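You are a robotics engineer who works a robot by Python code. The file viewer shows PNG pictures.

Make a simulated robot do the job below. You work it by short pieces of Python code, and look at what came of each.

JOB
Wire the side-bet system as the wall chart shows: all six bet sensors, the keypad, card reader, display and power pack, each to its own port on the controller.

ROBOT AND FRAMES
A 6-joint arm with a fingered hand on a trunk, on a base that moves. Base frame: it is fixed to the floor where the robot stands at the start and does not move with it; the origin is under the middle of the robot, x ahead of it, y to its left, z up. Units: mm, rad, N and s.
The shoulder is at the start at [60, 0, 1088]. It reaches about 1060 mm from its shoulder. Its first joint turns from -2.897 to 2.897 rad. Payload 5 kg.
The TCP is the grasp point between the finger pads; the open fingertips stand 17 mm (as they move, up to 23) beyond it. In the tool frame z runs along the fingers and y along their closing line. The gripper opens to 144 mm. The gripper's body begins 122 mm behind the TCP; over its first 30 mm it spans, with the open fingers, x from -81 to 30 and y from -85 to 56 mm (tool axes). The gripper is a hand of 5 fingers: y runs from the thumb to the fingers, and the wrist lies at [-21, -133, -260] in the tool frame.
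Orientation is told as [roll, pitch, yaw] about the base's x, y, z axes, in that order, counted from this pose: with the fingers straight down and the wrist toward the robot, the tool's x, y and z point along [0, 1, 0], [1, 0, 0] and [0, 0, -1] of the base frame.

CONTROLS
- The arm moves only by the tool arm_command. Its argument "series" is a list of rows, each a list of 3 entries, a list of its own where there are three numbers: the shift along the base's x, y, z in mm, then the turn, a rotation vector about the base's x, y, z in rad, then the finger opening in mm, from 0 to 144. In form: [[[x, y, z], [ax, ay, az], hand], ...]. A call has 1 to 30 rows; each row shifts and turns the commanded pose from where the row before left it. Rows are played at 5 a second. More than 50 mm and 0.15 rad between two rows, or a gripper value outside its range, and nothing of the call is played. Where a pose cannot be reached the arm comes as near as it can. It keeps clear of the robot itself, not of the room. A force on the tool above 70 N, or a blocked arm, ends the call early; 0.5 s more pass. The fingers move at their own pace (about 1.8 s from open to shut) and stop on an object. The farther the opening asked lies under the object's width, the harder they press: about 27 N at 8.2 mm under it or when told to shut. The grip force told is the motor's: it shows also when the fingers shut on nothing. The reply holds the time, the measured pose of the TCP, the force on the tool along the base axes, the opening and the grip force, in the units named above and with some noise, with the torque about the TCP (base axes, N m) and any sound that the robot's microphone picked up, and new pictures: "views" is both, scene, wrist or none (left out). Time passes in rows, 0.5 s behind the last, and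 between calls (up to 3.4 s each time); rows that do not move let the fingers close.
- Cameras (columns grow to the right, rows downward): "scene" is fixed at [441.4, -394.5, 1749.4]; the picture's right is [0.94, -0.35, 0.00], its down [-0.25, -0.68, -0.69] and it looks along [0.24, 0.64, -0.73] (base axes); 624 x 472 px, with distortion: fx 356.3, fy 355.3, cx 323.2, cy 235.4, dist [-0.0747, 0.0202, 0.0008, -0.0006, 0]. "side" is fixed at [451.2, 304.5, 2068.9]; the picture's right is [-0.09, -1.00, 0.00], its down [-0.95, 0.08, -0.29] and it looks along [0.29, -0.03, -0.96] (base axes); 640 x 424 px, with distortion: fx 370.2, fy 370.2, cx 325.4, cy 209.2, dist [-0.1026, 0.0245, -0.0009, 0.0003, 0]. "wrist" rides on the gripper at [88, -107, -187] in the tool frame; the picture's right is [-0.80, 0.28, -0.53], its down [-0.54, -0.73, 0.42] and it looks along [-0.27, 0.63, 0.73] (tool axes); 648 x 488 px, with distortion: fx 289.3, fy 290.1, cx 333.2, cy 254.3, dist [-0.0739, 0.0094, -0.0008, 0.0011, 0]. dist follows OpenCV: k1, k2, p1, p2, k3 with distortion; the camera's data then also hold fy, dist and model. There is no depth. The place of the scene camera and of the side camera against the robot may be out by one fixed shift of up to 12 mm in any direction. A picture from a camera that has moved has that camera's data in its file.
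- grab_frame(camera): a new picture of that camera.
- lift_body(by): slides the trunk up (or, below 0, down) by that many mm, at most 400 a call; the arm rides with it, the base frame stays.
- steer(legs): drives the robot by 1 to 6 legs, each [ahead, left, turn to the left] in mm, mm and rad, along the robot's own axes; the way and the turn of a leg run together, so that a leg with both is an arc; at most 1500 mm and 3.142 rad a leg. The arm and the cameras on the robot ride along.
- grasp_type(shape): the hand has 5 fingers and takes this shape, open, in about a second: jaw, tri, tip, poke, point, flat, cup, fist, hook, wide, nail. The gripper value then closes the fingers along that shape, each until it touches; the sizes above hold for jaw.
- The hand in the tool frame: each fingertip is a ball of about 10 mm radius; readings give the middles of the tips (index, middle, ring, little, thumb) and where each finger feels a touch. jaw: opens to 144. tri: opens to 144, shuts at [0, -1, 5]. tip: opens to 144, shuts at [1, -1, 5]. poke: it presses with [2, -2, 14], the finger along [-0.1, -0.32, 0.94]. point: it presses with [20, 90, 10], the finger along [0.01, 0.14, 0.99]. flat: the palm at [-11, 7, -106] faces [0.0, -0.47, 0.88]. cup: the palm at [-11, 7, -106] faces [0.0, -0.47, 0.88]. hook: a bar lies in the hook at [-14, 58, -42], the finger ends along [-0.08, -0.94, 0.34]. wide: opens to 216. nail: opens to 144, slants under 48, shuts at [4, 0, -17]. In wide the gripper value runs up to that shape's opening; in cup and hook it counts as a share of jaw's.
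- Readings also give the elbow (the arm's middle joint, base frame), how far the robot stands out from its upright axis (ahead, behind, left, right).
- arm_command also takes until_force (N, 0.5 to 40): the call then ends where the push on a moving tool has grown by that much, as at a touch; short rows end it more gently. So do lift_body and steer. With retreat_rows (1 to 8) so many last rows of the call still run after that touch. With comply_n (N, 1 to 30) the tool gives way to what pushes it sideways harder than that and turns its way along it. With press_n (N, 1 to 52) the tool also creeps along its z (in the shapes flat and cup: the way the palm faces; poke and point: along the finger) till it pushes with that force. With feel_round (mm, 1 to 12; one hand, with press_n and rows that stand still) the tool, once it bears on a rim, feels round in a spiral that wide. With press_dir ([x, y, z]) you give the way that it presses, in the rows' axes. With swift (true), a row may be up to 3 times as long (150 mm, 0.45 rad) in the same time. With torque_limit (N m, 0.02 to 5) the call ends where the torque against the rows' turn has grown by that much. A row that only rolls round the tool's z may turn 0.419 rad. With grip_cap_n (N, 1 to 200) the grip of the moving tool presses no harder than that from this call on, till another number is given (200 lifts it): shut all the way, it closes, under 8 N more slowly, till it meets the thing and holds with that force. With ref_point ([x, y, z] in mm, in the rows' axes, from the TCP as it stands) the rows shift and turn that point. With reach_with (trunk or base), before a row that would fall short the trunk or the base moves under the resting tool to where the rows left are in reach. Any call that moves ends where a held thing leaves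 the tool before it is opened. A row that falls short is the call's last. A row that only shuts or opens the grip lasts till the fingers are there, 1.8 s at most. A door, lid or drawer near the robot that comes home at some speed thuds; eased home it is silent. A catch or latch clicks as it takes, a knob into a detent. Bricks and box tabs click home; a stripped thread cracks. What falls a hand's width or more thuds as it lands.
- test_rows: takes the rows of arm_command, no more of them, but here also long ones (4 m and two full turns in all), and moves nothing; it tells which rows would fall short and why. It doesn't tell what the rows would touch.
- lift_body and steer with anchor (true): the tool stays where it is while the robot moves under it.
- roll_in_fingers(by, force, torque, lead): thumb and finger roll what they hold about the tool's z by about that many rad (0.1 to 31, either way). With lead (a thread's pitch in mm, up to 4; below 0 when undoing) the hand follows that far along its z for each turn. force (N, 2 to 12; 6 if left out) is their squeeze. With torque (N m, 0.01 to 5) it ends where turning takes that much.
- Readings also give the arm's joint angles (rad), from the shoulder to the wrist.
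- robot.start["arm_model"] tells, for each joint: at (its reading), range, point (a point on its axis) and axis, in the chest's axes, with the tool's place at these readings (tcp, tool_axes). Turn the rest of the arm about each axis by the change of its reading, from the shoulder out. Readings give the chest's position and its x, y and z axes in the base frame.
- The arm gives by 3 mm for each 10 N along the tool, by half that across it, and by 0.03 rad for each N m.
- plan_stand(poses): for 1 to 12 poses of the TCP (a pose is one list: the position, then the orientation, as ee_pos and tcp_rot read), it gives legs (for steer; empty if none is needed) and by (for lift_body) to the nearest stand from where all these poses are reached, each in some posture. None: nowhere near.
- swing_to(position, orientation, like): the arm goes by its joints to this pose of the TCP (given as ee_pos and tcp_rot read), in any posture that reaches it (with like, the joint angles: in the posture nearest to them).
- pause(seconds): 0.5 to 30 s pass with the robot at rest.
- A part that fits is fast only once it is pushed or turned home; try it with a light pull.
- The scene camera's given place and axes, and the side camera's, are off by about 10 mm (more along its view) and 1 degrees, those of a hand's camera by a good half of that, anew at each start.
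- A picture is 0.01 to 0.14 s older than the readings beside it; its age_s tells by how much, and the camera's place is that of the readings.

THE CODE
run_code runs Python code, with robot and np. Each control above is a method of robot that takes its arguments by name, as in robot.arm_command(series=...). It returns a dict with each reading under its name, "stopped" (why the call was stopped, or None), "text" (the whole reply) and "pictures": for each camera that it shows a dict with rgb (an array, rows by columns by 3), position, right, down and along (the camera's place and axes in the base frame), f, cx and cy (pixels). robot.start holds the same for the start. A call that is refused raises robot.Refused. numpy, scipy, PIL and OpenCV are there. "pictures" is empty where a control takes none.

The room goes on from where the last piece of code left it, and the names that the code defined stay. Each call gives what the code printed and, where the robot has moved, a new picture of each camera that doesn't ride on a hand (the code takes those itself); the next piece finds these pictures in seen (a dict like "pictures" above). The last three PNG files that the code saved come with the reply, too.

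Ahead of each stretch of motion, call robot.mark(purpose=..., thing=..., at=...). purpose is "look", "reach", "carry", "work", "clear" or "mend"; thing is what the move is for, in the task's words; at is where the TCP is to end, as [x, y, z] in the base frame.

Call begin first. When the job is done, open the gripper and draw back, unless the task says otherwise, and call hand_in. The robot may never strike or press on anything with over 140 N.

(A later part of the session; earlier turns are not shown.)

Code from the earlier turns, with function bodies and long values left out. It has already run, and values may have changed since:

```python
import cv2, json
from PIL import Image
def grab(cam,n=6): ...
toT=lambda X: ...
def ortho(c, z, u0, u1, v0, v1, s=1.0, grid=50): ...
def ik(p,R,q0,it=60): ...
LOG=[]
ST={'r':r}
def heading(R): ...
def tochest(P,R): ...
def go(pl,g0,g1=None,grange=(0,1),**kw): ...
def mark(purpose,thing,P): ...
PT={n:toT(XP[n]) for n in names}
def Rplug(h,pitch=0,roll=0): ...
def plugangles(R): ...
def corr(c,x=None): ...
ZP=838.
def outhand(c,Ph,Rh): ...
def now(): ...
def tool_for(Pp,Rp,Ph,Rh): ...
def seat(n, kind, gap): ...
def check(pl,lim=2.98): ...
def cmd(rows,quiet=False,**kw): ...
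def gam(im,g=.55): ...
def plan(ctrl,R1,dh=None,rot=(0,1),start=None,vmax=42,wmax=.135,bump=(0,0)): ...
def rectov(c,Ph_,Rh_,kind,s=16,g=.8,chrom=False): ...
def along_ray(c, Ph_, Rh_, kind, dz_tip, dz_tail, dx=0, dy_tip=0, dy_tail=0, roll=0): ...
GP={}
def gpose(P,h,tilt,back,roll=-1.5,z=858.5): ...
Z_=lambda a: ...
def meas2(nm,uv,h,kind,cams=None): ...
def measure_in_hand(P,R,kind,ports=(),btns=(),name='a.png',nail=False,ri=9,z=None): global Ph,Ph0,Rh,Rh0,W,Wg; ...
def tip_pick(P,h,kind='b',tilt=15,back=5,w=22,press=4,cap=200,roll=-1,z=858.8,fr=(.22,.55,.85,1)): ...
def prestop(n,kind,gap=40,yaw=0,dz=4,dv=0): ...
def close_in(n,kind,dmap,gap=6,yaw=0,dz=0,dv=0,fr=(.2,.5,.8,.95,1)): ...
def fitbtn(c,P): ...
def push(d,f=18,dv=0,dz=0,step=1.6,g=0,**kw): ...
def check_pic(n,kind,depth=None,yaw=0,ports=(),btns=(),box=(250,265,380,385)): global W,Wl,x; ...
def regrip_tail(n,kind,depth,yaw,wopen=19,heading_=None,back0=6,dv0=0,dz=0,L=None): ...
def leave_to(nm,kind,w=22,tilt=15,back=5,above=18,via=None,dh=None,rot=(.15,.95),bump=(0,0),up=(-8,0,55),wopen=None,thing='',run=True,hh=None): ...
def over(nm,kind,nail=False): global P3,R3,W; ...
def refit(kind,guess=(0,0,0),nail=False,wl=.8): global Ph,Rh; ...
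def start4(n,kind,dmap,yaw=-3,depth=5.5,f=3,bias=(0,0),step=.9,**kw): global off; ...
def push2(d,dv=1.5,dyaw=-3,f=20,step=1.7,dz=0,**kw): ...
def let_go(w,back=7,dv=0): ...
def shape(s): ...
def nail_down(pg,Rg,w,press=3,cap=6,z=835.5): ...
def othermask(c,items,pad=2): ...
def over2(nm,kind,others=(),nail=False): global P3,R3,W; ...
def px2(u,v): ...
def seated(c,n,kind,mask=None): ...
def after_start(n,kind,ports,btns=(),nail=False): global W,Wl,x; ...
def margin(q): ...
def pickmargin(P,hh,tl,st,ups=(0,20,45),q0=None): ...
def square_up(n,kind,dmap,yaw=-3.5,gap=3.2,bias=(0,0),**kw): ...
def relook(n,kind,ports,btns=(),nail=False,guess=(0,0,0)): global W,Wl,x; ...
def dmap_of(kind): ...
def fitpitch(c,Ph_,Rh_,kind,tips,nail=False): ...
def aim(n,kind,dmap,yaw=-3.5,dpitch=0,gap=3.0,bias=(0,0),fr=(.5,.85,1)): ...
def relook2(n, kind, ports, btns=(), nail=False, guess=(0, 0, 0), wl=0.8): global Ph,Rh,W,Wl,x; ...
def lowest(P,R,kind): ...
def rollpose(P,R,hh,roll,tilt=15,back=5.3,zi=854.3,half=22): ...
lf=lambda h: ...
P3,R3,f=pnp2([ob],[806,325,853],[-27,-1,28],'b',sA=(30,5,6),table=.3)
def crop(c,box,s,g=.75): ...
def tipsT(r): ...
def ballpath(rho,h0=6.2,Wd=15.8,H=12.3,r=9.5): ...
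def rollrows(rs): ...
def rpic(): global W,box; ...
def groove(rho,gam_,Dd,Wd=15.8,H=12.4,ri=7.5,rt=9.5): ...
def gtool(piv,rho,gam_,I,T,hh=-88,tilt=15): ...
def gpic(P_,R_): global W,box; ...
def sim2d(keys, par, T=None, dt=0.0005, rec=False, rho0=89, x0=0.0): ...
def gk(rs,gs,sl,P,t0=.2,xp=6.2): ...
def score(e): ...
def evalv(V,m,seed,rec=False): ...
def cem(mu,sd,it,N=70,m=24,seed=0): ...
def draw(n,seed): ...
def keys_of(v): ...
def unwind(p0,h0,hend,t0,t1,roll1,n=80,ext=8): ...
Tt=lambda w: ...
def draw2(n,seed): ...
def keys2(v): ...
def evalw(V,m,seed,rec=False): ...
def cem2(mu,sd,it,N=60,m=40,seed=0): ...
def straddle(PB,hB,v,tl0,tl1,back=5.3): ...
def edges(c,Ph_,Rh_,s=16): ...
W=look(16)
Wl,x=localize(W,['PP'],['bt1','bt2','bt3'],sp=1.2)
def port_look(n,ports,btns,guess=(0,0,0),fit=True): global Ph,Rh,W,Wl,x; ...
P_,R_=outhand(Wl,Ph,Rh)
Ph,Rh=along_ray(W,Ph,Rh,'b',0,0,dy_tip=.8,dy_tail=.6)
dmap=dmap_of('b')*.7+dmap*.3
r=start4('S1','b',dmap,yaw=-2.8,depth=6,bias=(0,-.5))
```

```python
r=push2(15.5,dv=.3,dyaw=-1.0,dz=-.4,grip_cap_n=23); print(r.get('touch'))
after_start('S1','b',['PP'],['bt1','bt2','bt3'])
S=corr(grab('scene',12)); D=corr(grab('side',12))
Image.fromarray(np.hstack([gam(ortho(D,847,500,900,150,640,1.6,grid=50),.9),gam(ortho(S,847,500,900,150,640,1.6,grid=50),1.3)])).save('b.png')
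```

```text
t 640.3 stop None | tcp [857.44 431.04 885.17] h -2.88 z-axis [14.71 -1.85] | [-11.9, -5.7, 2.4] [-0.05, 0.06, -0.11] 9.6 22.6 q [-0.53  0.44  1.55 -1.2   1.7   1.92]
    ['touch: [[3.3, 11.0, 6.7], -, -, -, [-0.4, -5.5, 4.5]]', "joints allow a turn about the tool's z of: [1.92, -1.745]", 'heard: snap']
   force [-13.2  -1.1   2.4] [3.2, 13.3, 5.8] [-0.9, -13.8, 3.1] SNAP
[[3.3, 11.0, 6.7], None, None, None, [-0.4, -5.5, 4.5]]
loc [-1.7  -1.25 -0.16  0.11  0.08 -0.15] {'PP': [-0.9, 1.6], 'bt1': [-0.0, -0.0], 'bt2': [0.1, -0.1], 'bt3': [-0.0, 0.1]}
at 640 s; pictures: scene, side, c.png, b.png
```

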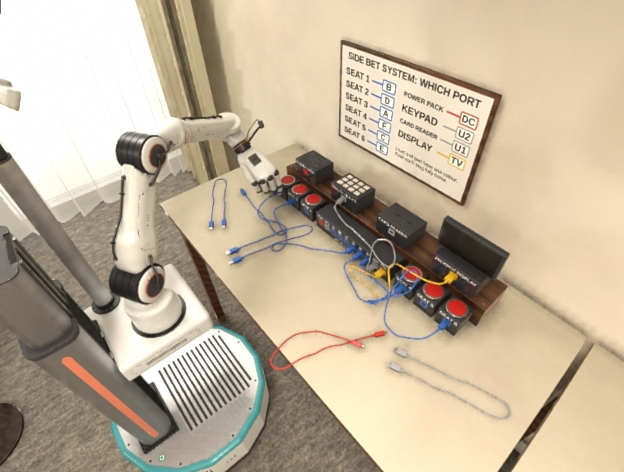

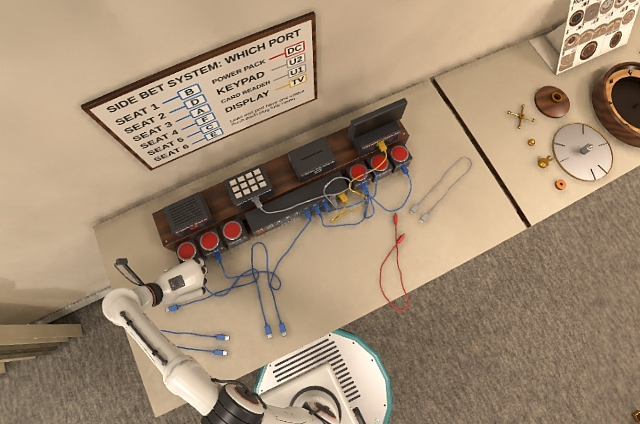

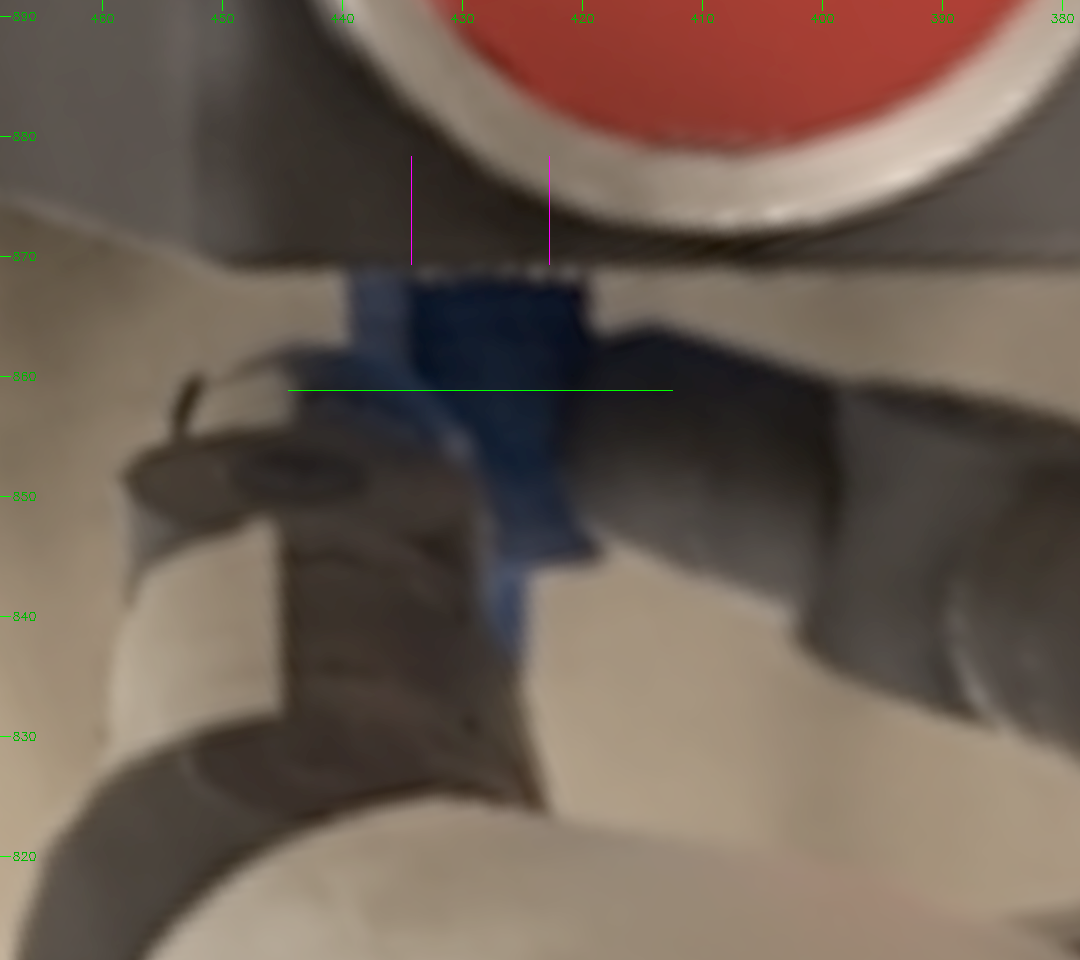

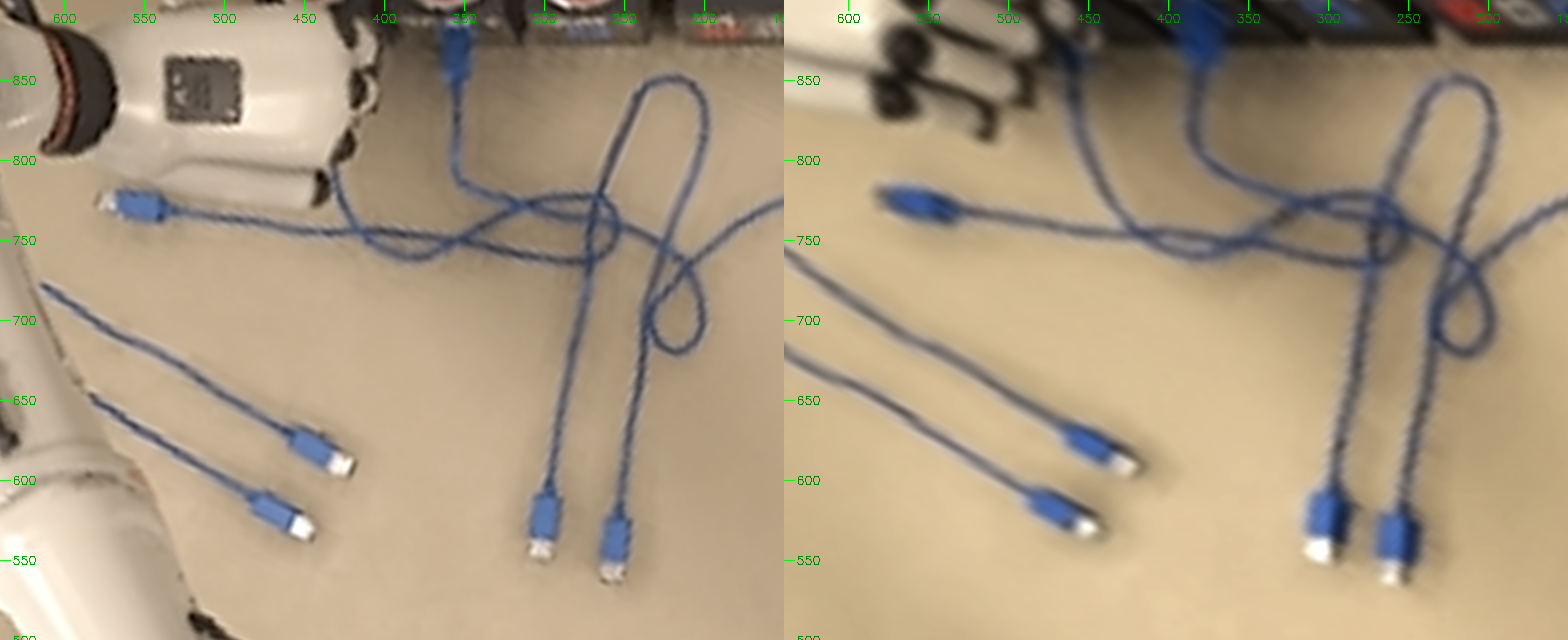

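```python
Image.fromarray(np.vstack([meas2('b4a',(579,298),170,'b'),meas2('b4b',(562,255),178,'b')])).save('b.png')
for bump in((0,0),(12,0),(18,0),(10,-15)):
    print(bump,end=' '); pl=leave_to('b4a','b',w=22,run=False,bump=bump,up=(-50,0,30),rot=(.12,.97))
st=toT(ST['r']['chest position'])
for nm in('b1a','b1b'):
  P,Rp=GP[nm]; hP=plugangles(Rp)[0]
  for tl in(15,0,-15,-25):
    o=[]
    for dh in(0,8,16,30,45):
        pg,Rg=gpose(P,hP+dh,tl,5.3,-1,858.8); q,e=ik(*tochest(pg,Rg),np.array([-.3,.3,1.7,-.5,2.1,2.7]),60); o.append('%.2f/%.2f'%(q[4],q[5]) if e<.3 else '--')
    print(nm,tl,o)
```

```text
b4a [576.7 298.9 850.3] [171.4  -0.    0. ] 0.91
b4b [562.2 254.7 850.3] [173.3  -0.    0. ] 0.85
(0, 0) rows 24 maxerr 0.0 max dq 0.52 qmax [0.36 0.44 2.47 0.54 1.72 1.94] qmin [-0.55 -0.48  1.55 -1.2   0.51 -2.42] end [ 0.34 -0.02  2.17  0.09  1.71 -2.42]
(12, 0) rows 24 maxerr 0.0 max dq 0.34 qmax [0.34 0.44 2.3  0.3  1.72 1.94] qmin [-0.54 -0.32  1.55 -1.2   0.74 -2.42] end [ 0.34 -0.02  2.17  0.09  1.71 -2.42]
(18, 0) rows 25 maxerr 0.0 max dq 0.30 qmax [0.34 0.44 2.23 0.21 1.72 1.94] qmin [-0.54 -0.26  1.55 -1.2   0.82 -2.42] end [ 0.34 -0.02  2.17  0.09  1.71 -2.42]
(10, -15) rows 25 maxerr 0.0 max dq 0.31 qmax [0.34 0.44 2.33 0.3  1.71 1.93] qmin [-0.54 -0.38  1.55 -1.2   0.82 -2.42] end [ 0.34 -0.02  2.17  0.09  1.71 -2.42]
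b1a 15 ['--', '--', '--', '2.18/2.95', '2.18/2.79']
b1a 0 ['--', '--', '1.99/2.98', '2.07/2.78', '2.12/2.59']
b1a -15 ['1.75/2.98', '1.83/2.87', '1.90/2.75', '2.01/2.56', '2.11/2.34']
b1a -25 ['1.71/2.79', '1.79/2.68', '1.88/2.57', '2.01/2.38', '2.14/2.16']
b1b 15 ['--', '--', '--', '--', '2.15/2.87']
b1b 0 ['--', '--', '--', '2.01/2.87', '2.07/2.68']
b1b -15 ['--', '1.77/2.93', '1.84/2.82', '1.95/2.63', '2.05/2.43']
b1b -25 ['1.65/2.84', '1.74/2.74', '1.82/2.63', '1.95/2.44', '2.07/2.24']
at 640 s; pictures: b.png
```

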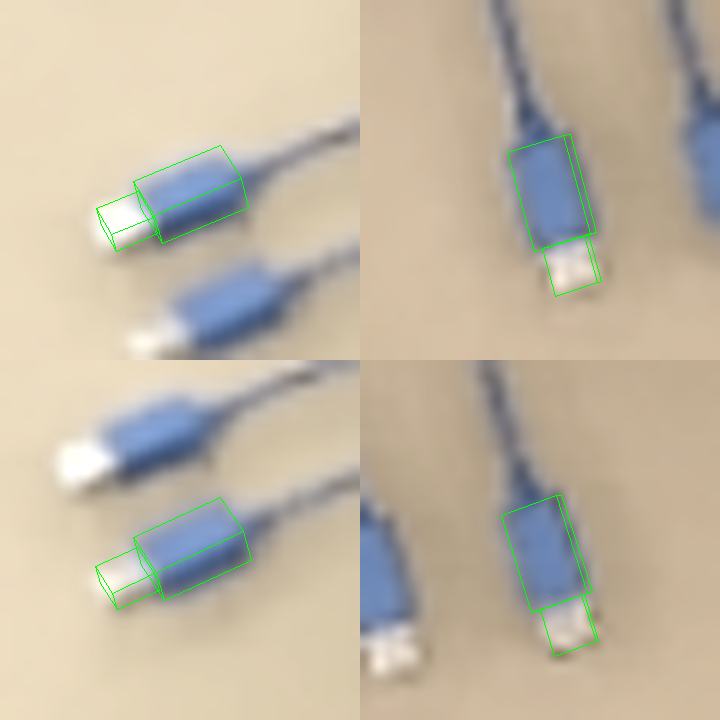

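```python
Image.fromarray(np.hstack([gam(ortho(S,0,-300,1100,100,1500,.55,grid=100),1.3),gam(ortho(D,0,-300,1100,100,1500,.55,grid=100),.9)])).save('b.png')
for nm in('b1a','b1b'):
  P,Rp=GP[nm]; hP=plugangles(Rp)[0]
  for v_ in(480,520,560,600,640):
    o=[]
    for dh in(0,5,10):
        pg,Rg=gpose(P,hP+dh,15,5.3,-1,858.8); q,e=ik(pg-np.r_[st[0],v_,st[2]],Rg,np.array([.1,.3,1.8,-.8,2.2,2.7]),60); o.append('%.2f/%.2f'%(q[4],q[5]) if e<.3 else '--')
    pt,Rt=tool_for(seat('C','b',-12),Rplug(0),Ph,Rh); q,e=ik(pt-np.r_[st[0],v_,st[2]],Rt,np.array([.5,.4,1.7,-1,1,1.6]),60)
    print(nm,v_,o,'C',q.round(2))
print([(round(r['time']),toT(r['chest position']).round(0).tolist()) for rows,kw,r in LOG[::25]])
```

```text
b1a 480 ['2.13/2.97', '2.13/2.92', '2.13/2.87'] C [ 0.54  0.41  1.6  -0.92  0.81  1.36]
b1a 520 ['2.14/2.90', '2.14/2.85', '2.14/2.80'] C [ 0.59  0.47  1.51 -0.87  0.79  1.27]
b1a 560 ['2.16/2.82', '2.15/2.78', '2.14/2.73'] C [ 0.65  0.53  1.41 -0.81  0.79  1.17]
b1a 600 ['2.17/2.75', '2.16/2.70', '2.14/2.66'] C [ 0.7   0.61  1.29 -0.76  0.8   1.07]
b1a 640 ['2.19/2.68', '2.17/2.63', '2.14/2.59'] C [ 0.75  0.69  1.16 -0.7   0.83  0.96]
b1b 480 ['--', '2.08/2.99', '2.08/2.94'] C [ 0.54  0.41  1.6  -0.92  0.81  1.36]
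b1b 520 ['2.08/2.96', '2.08/2.91', '2.08/2.86'] C [ 0.59  0.47  1.51 -0.87  0.79  1.27]
b1b 560 ['2.09/2.88', '2.09/2.84', '2.08/2.79'] C [ 0.65  0.53  1.41 -0.81  0.79  1.17]
b1b 600 ['2.11/2.81', '2.10/2.76', '2.08/2.72'] C [ 0.7   0.61  1.29 -0.76  0.8   1.07]
b1b 640 ['2.12/2.74', '2.10/2.69', '2.08/2.65'] C [ 0.75  0.69  1.16 -0.7   0.83  0.96]
[(6, [213.0, 131.0, 1087.0]), (70, [215.0, 133.0, 1087.0]), (153, [214.0, 132.0, 1088.0]), (235, [214.0, 131.0, 1088.0]), (281, [213.0, 131.0, 1089.0]), (331, [213.0, 131.0, 918.0]), (382, [213.0, 131.0, 1023.0]), (438, [212.0, 132.0, 1024.0]), (497, [215.0, 283.0, 1024.0]), (540, [215.0, 283.0, 1024.0]), (597, [215.0, 283.0, 1024.0])]
at 640 s; pictures: b.png
```

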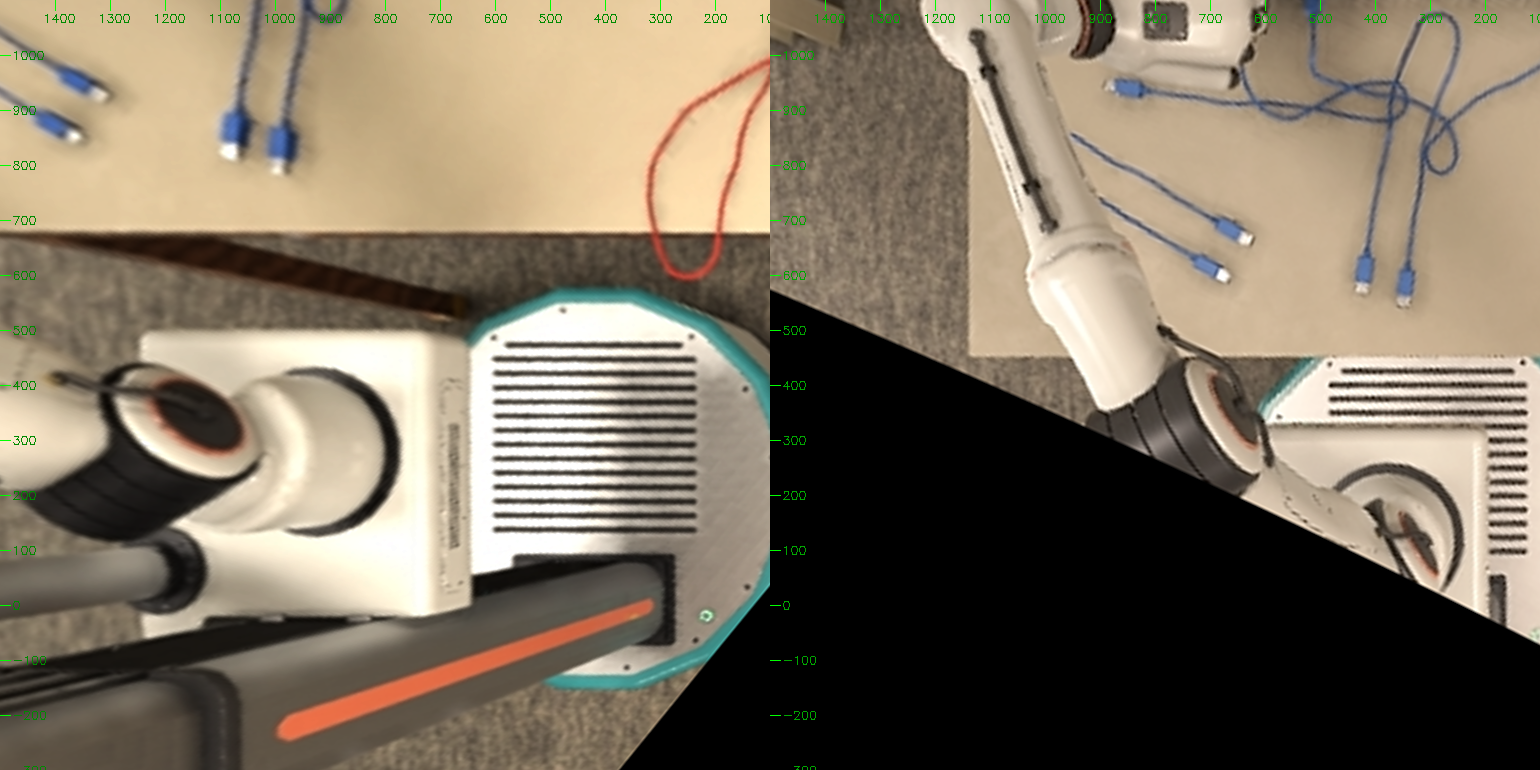

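```python
import inspect
print(now())
```

```text
(array([857.44, 431.04, 885.17]), array([[ 0.96, -0.06,  0.26],
       [-0.05, -1.  , -0.03],
       [ 0.26,  0.02, -0.97]]))
at 640 s; pictures: none, as the robot has not moved
```

```python
S=corr(grab('scene',8)) if 'n' in inspect.signature(grab).parameters else None
```

```text
at 640 s; pictures: none, as the robot has not moved
```

```python
S=corr(grab('scene',8)); D=corr(grab('side',8))
Image.fromarray(gam(ortho(D,ZP+5,470,1020,-400,740,1.3),.8)).save('a.png')
Image.fromarray(gam(ortho(S,ZP+5,470,1020,-400,740,1.3),.8)).save('b.png')
Image.fromarray(cv2.resize(gam(D['rgb'],.8),None,fx=2,fy=2,interpolation=cv2.INTER_CUBIC)).save('c.png')
print({k:(v[0].round(1),plugangles(v[1]).round(1)) for k,v in GP.items()})
print(ST['r']['text'])
```

```text
{'g2a': (array([ 723.1, -322. ,  848.1]), array([108.3,  -0. ,   0. ])), 'g2b': (array([ 672.3, -314.1,  848.1]), array([120.4,  -0. ,   0. ])), 'b6a': (array([ 609.3, -377.8,  850.3]), array([-124.,   -0.,    0.])), 'b6b': (array([ 578.5, -349.6,  850.3]), array([-141.9,   -0. ,    0. ])), 'b3a': (array([830., 350., 850.]), array([ 4., -0.,  0.])), 'b3b': (array([762.6, 161.5, 850.3]), array([-83.3,  -0. ,   0. ])), 'b1a': (array([619.9, 444. , 850.3]), array([-121.6,   -0. ,    0. ])), 'b1b': (array([580.8, 468.3, 850.3]), array([-121.2,   -0. ,    0. ])), 'b2a': (array([814.9, 541.1, 850.3]), array([82., -0.,  0.])), 'b2b': (array([769.6, 546.3, 850.3]), array([80., -0.,  0.])), 'b4a': (array([576.7, 298.9, 850.3]), array([171.4,  -0. ,   0. ])), 'b4b': (array([562.2, 254.7, 850.3]), array([173.3,  -0. ,   0. ]))}
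time: 640.3
ee_pos: [641.8, 707.3, 886.9]
tcp_rot: [0.254, -0.021, -1.261]
wrist_force: [-11.9, -5.7, 2.4]
torque: [-0.05, 0.06, -0.11]
gripper_width: 9.6
grip_force: 22.6
shape: tip
fingertips: [[3.2, 13.3, 5.8], [-11.9, -2.8, -84.5], [-35.5, -6.1, -93.1], [-53.0, -8.1, -99.8], [-0.9, -13.8, 3.1]]
touch: [[3.3, 11.0, 6.7], -, -, -, [-0.4, -5.5, 4.5]]
joint angles: [-0.529, 0.442, 0.0, 1.546, -1.204, 1.703, 1.922]
elbow: [274.7, 508.4, 1258.6]
joints allow a turn about the tool's z of: [1.92, -1.745]
trunk travel left (down, up): [-366.0, 224.0]
robot x, y, heading: [101.0, 340.4, 0.361]
stands out: [694.0, 319.0, 353.0, 319.0]
chest position: [99.6, 341.4, 956.7]
chest axes: [[0.934, 0.3573, -0.0001], [-0.3573, 0.934, -0.001], [-0.0003, 0.001, 1.0]]
heard: snap
at 640 s; pictures: a.png, b.png, c.png
```

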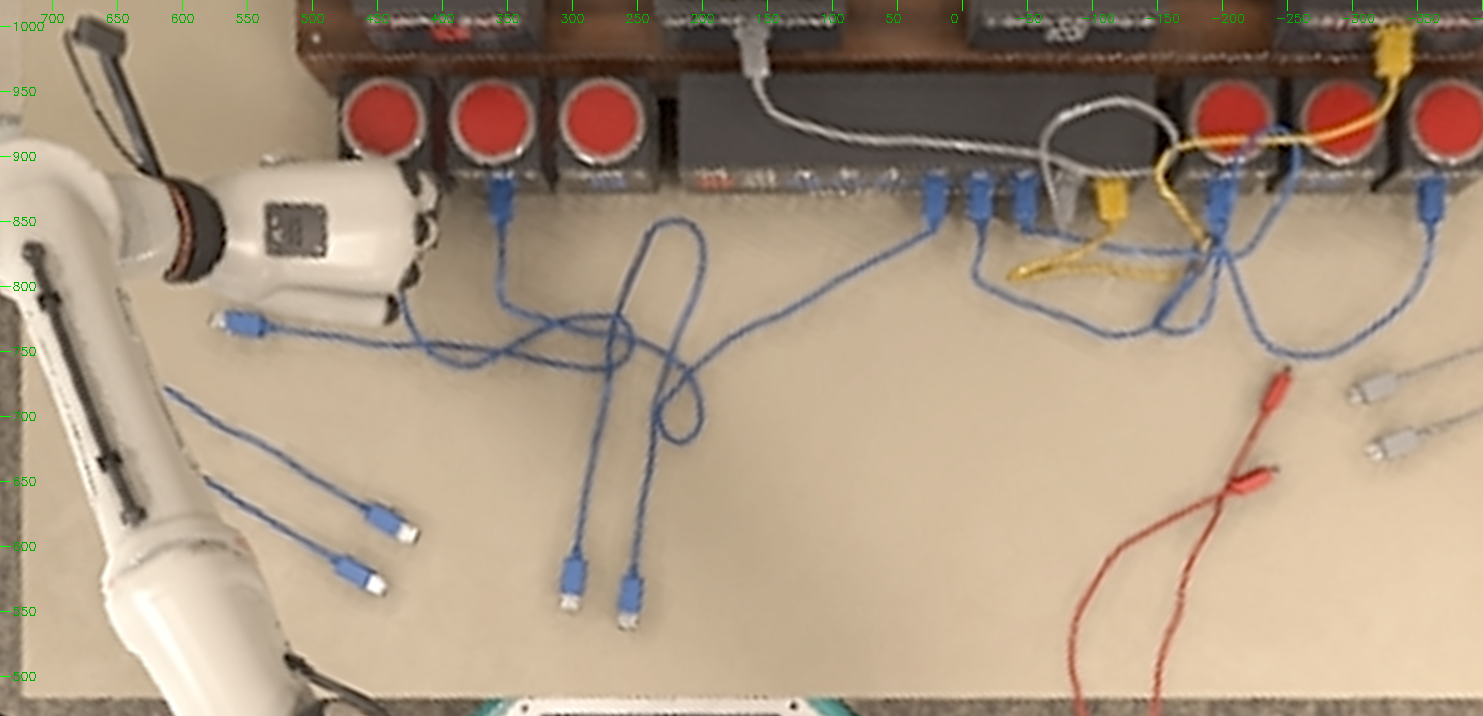

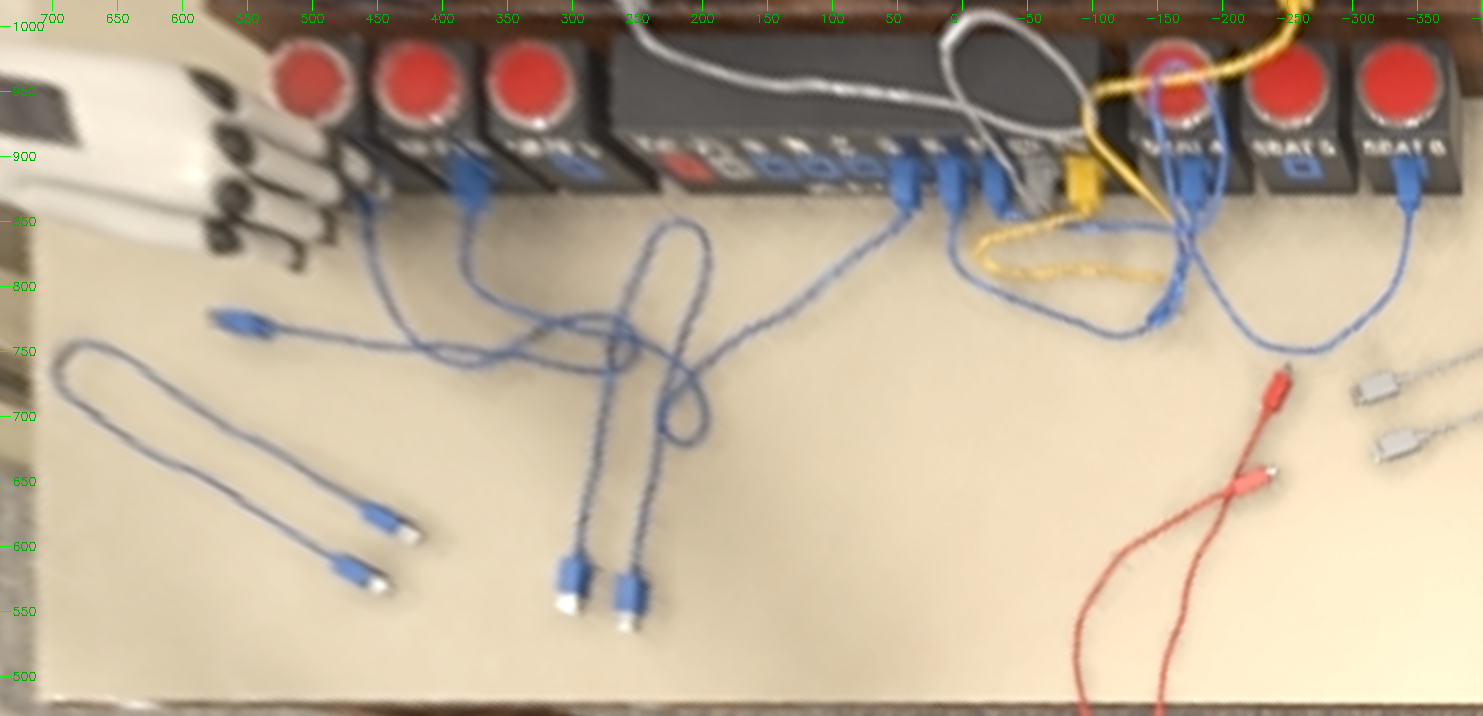

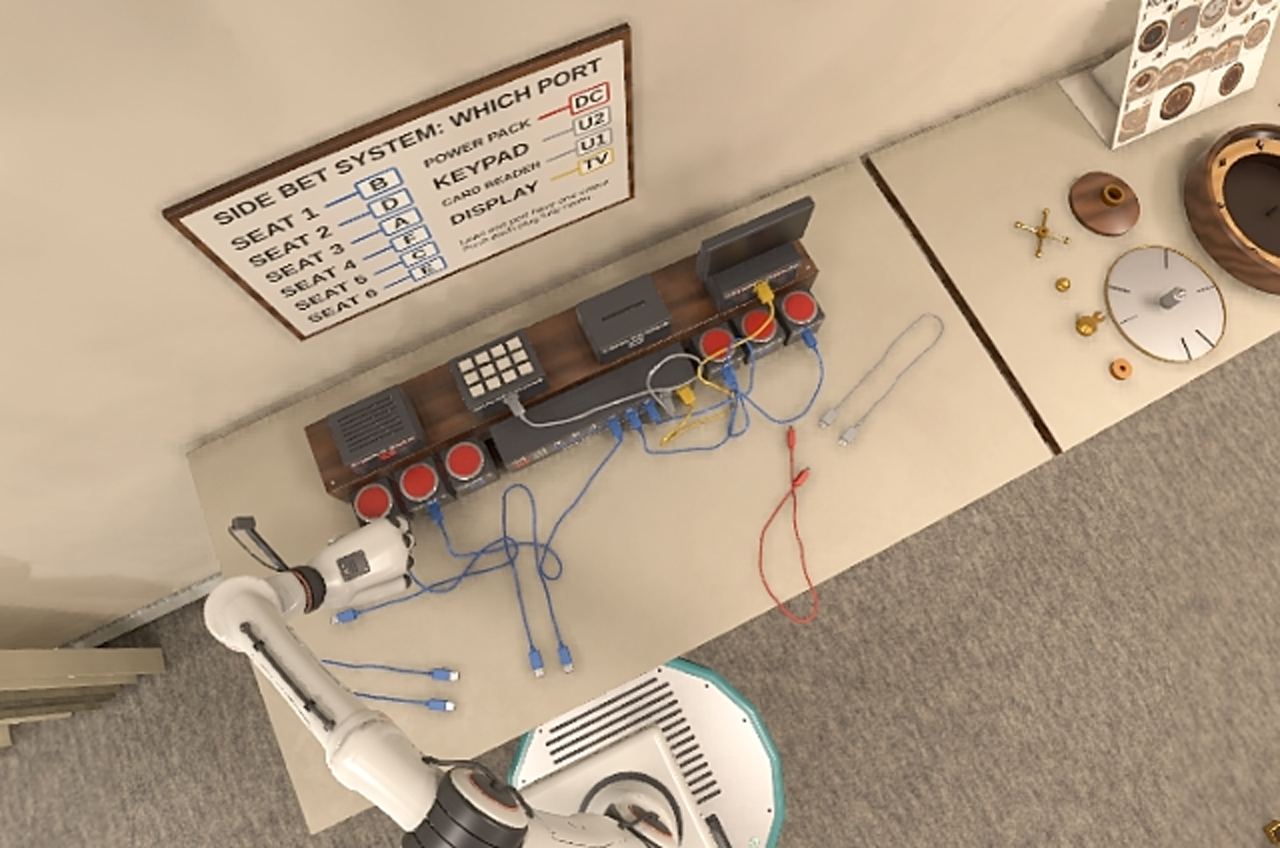

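```python
def toward(nm,kind,w=22,tilt=15,back=5.3,above=18,via=None,dh=None,rot=(.15,.95),bump=(0,0),up=(-8,0,55),hh=None,start=None):
    P,Rp=GP[nm]; hP=plugangles(Rp)[0] if hh is None else hh; pg,Rg=gpose(P,hP,tilt,back,roll=-1,z=858.8); p,R=now() if start is None else start; pa=pg+[0,0,above]
    ctrl=[p+up]+(via or [])+[pa+[0,0,55],pa]
    pl=plan(ctrl,Rg,dh=dh,rot=rot,start=(p,R),wmax=.145,bump=bump); return pl,pg
p,R=now()
pl,pg=toward('b4a','b',bump=(18,0),up=(-50,0,30),rot=(.12,.97),start=(p+[-6,0,0],R))
ok=check(pl); print(pl[0][:8].round(0))
if ok:
    let_go(21,back=6)
    pl,pg=toward('b4a','b',bump=(18,0),up=(-50,0,30),rot=(.12,.97))
    if check(pl):
        mark('reach','blue lead plug for Seat 3',pg); r=go(pl,21,22,grange=(.2,.4)) if False else go(pl,21)
        over2('b4a','b',[('b4b','b')])
```

```text
rows 25 maxerr 0.0 max dq 0.30 qmax [0.34 0.44 2.24 0.21 1.72 1.95] qmin [-0.55 -0.26  1.55 -1.2   0.82 -2.42] end [ 0.34 -0.02  2.17  0.09  1.71 -2.42]
[[851. 431. 885.]
 [837. 429. 892.]
 [809. 419. 900.]
 [791. 412. 904.]
 [777. 405. 906.]
 [765. 399. 908.]
 [754. 394. 909.]
 [744. 389. 910.]]
t 641.4 stop None | tcp [851.75 431.21 885.13] h -2.83 z-axis [14.71 -1.84] | [-0.4, 0.2, -0.3] [0.02, 0.01, -0.01] 17.8 0.0 q [-0.53  0.43  1.56 -1.2   1.69  1.93]
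    ["joints allow a turn about the tool's z of: [1.92, -1.745]"]
rows 25 maxerr 0.0 max dq 0.30 qmax [0.34 0.43 2.24 0.21 1.72 1.95] qmin [-0.55 -0.26  1.56 -1.2   0.82 -2.42] end [ 0.34 -0.02  2.17  0.09  1.7  -2.42]
t 646.8 stop None | tcp [584.53 299.4  876.79] h 171.47 z-axis [-14.59   3.21] | [0.1, -0.2, -1.2] [-0.01, -0.03, 0.03] 20.9 0.1 q [ 0.34 -0.02  2.16  0.09  1.71 -2.42]
    ["joints allow a turn about the tool's z of: [1.222, -0.524]"]
over [578.33 299.99 849.96] [170.22  -0.     0.  ] 1.14
at 647 s; pictures: scene, side, c.png, a.png
```

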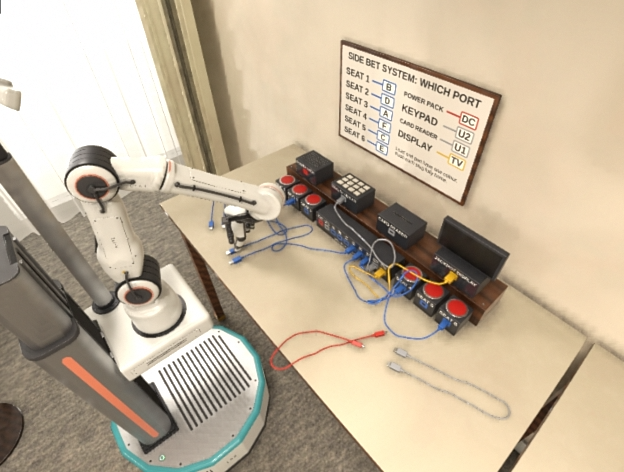

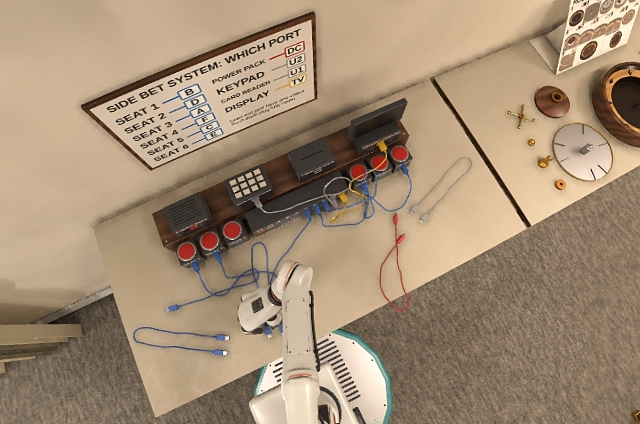

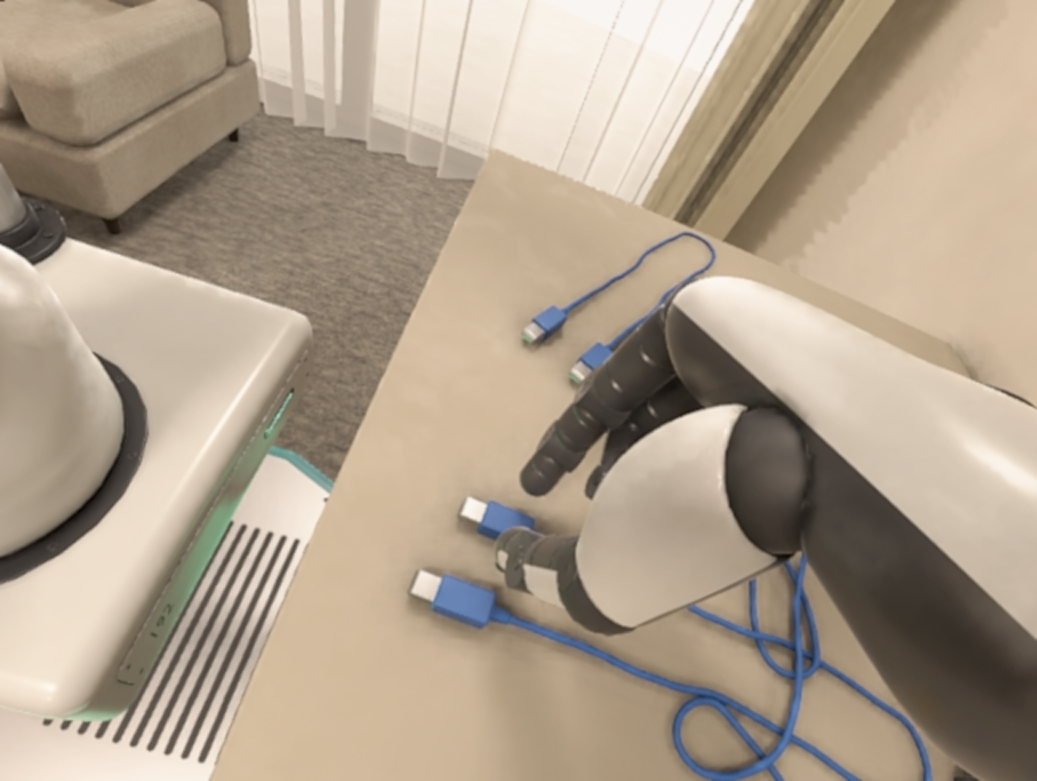

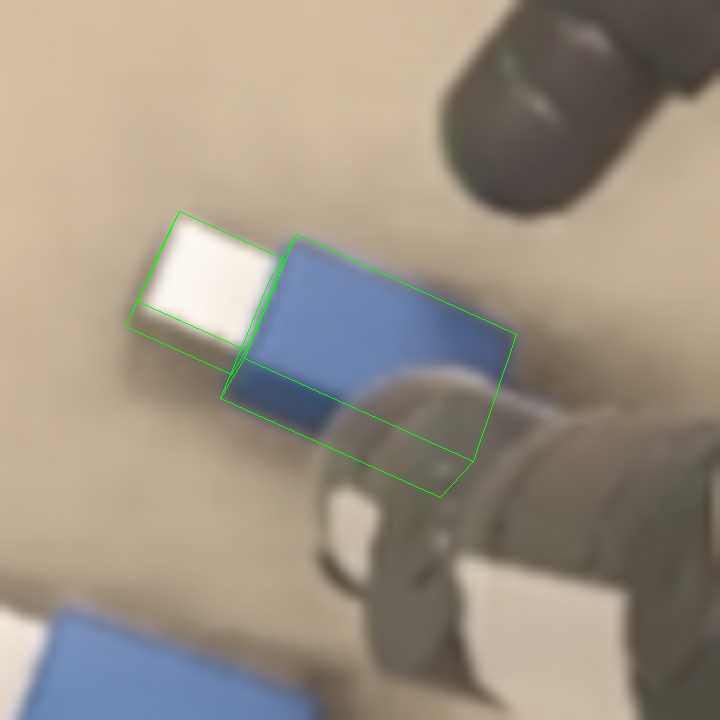

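```python
hP=plugangles(R3)[0]
mark('reach','blue lead plug for Seat 3',gpose(P3,hP,15,5.3,-1,858.8)[0])
r=tip_pick(P3,hP,back=5.3,w=21)
measure_in_hand(P3,R3,'b')
print(ST['r']['touch'],ST['r']['grip_force'],ST['r']['gripper_width'])
print({k:[int(x) for x in v] for k,v in edges(W,Ph,Rh).items()})
```

```text
t 648.0 stop None | tcp [585.53 300.29 858.71] h 170.21 z-axis [-14.48   3.55] | [0.9, 0.0, -0.2] [0.0, 0.04, 0.03] 20.9 0.1 q [ 0.35  0.    2.2   0.13  1.65 -2.41]
    ["joints allow a turn about the tool's z of: [5.236, -0.524]"]
t 649.7 stop None | tcp [585.46 300.4  858.13] h 170.20 z-axis [-14.5    3.58] | [0.2, 0.6, 2.8] [-0.01, -0.01, -0.05] 7.6 21.0 q [ 0.34  0.    2.19  0.13  1.64 -2.41]
    ['mean force: [-0.05, -0.4, 3.28]', 'touch: [[1.4, 7.1, 6.4], -, -, -, [-1.4, -10.6, 6.0]]', "joints allow a turn about the tool's z of: [5.236, -0.524]"]
[2.1, 14.2, 6.1] [-0.1, -16.8, 5.0] [0.4 0.5 2.8] true [585.43 300.52 859.08] read [584.96 300.72 858.9 ]
plug [577.83 300.58 849.96] [173.33  -0.     0.  ] 1.25 Ph [ 4.86 -1.44 10.73] yaw in hand 3.1
[[1.4, 7.1, 6.4], None, None, None, [-1.4, -10.6, 6.0]] 21.0 7.6
{'front': [262, 264, 268, 277, 275, 274, 273, 271], 'left': [192, 190, 191], 'right': [524, 525, 527, 527]}
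at 650 s; pictures: scene, side, a.png
```

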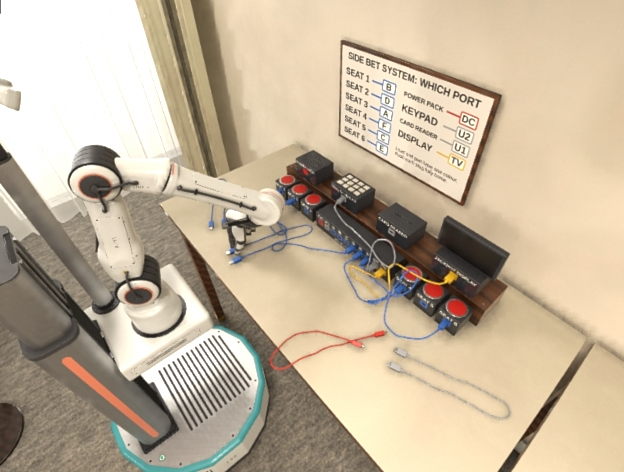

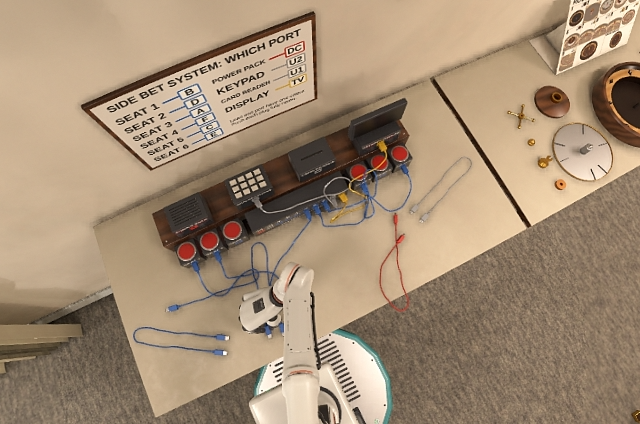

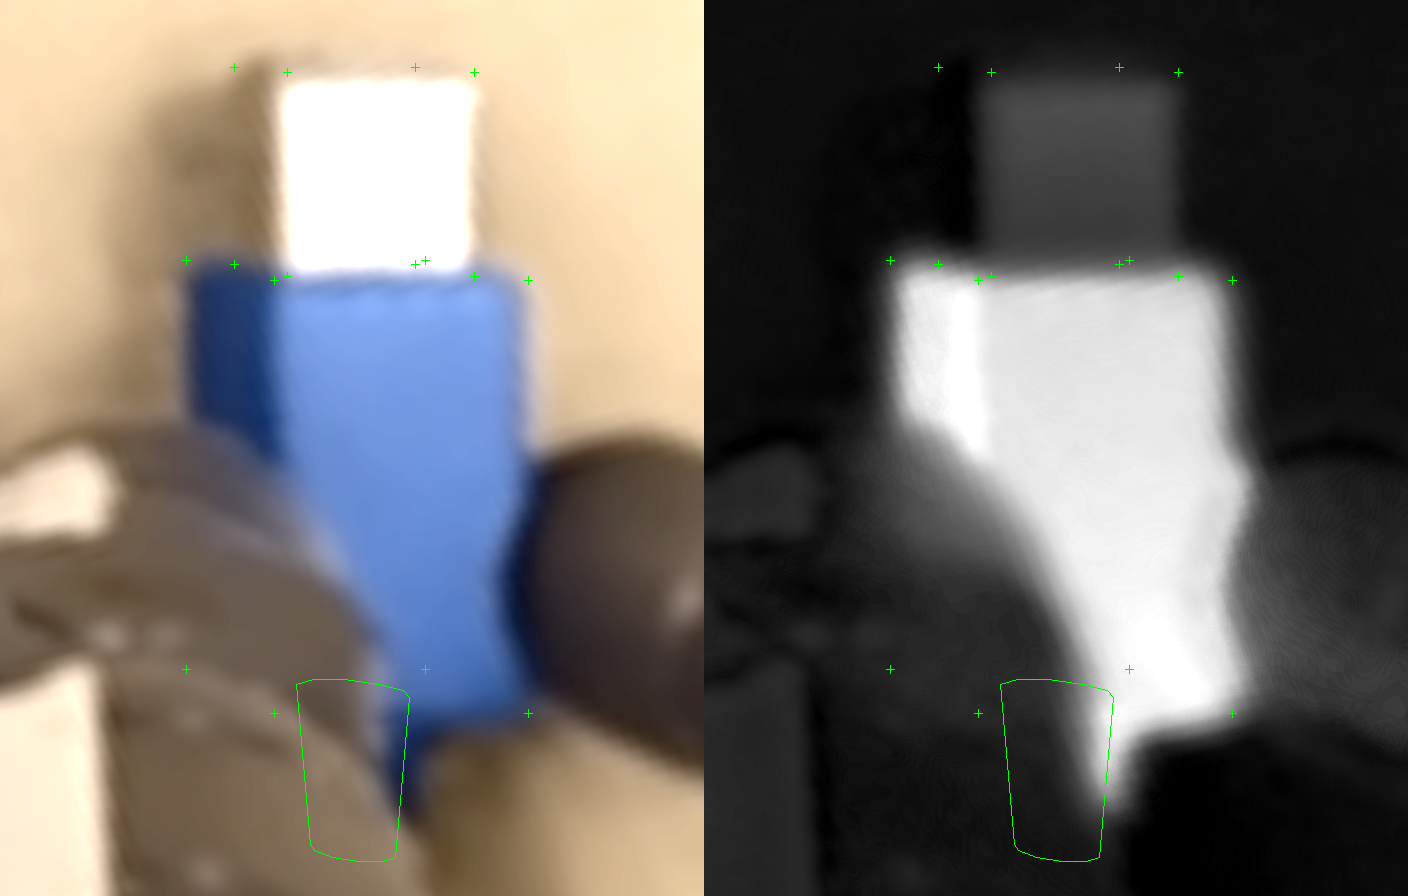

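```python
pt,Rt=prestop('S3','b',gap=11,yaw=-2,dz=.5,dv=1); p,R=now(); print(pt,heading(Rt))
ctrl=[p+[0,4,40],np.array([590,390,905.]),np.array([740,400,915.]),pt+[-75,10,25],pt+[-30,0,2],pt]
pl=plan(ctrl,Rt,dh=heading(Rt)-heading(R),rot=(.06,.86),bump=(17,0),wmax=.14)
check(pl)
print(np.c_[pl[0].round(0),[round(heading(x)) for x in pl[1]]])
```

```text
[827.87 270.48 888.15] -5.144593636346574
rows 26 maxerr 0.0 max dq 0.26 qmax [0.34 0.23 2.27 0.26 1.67 1.94] qmin [-0.32 -0.28  1.84 -1.18  0.79 -2.41] end [-0.27  0.23  1.84 -1.18  1.45  1.94]
[[585. 300. 858. 170.]
 [587. 307. 873. 170.]
 [594. 322. 885. 164.]
 [602. 332. 891. 156.]
 [611. 339. 895. 148.]
 [620. 344. 897. 140.]
 [628. 348. 900. 132.]
 [637. 350. 901. 124.]
 [646. 352. 903. 116.]
 [655. 353. 904. 108.]
 [664. 352. 905. 100.]
 [673. 351. 906.  92.]
 [682. 350. 906.  84.]
 [690. 348. 907.  76.]
 [699. 345. 907.  69.]
 [707. 341. 907.  61.]
 [715. 337. 907.  54.]
 [723. 333. 907.  46.]
 [731. 328. 906.  39.]
 [739. 322. 906.  32.]
 [747. 316. 905.  25.]
 [756. 310. 904.  18.]
 [765. 303. 902.  11.]
 [775. 294. 900.   4.]
 [789. 284. 897.  -3.]
 [814. 272. 890.  -5.]
 [828. 270. 888.  -5.]]
at 650 s; pictures: none, as the robot has not moved
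```

```python
ctrl=[p+[0,4,40],np.array([590,425,900.]),np.array([750,440,915.]),pt+[-70,10,25],pt+[-28,0,2],pt]
pl=plan(ctrl,Rt,dh=heading(Rt)-heading(R),rot=(.06,.86),bump=(17,0),wmax=.14)
if check(pl):
    mark('carry','blue lead plug to Seat 3',pt); r=go(pl,0)
    port_look('S3',['PP'],['bt1','bt2','bt3'])
    Image.fromarray(cv2.resize(gam(W['rgb'],.8),None,fx=1.6,fy=1.6,interpolation=cv2.INTER_CUBIC)).save('c.png')
```

```text
rows 26 maxerr 0.0 max dq 0.26 qmax [0.34 0.23 2.26 0.27 1.66 1.94] qmin [-0.33 -0.26  1.84 -1.18  0.79 -2.41] end [-0.27  0.23  1.84 -1.18  1.45  1.94]
t 655.4 stop None | tcp [827.39 270.65 887.19] h -5.18 z-axis [14.73 -2.49] | [-0.3, 0.2, -0.2] [0.0, -0.01, 0.02] 7.0 12.7 q [-0.28  0.22  1.85 -1.18  1.45  1.94]
    ['touch: [[1.0, 6.9, 6.3], -, -, -, [1.3, -9.0, 4.9]]', "joints allow a turn about the tool's z of: [2.094, -1.396]"]
loc [-0.2  -0.89  0.06  0.4   0.02 -0.51] {'PP': [-0.3, -0.1], 'bt1': [-1.8, 3.2], 'bt2': [0.0, -0.3], 'bt3': [0.1, 0.4]}
refit [ 0.84 -1.26 -0.  ] [ 2.4 -0.  -0. ] 2.35
Ph [ 5.74 -0.23 10.99] tip-port [-11.4    0.19  -0.82] [ 0.3 -0.1 -0.1] hand -5.2 [0.7, 12.6, 5.7] [1.9, -17.1, 4.0] dmap [-0.2  -0.9   0.06]
{'front': [255, 257, 262, 278, 282, 285, 291, 295], 'left': [179, 175, 177], 'right': [574, 581, 574, 562]} 12.7 [[1.0, 6.9, 6.3], None, None, None, [1.3, -9.0, 4.9]]
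at 658 s; pictures: scene, side, a.png, c.png
```

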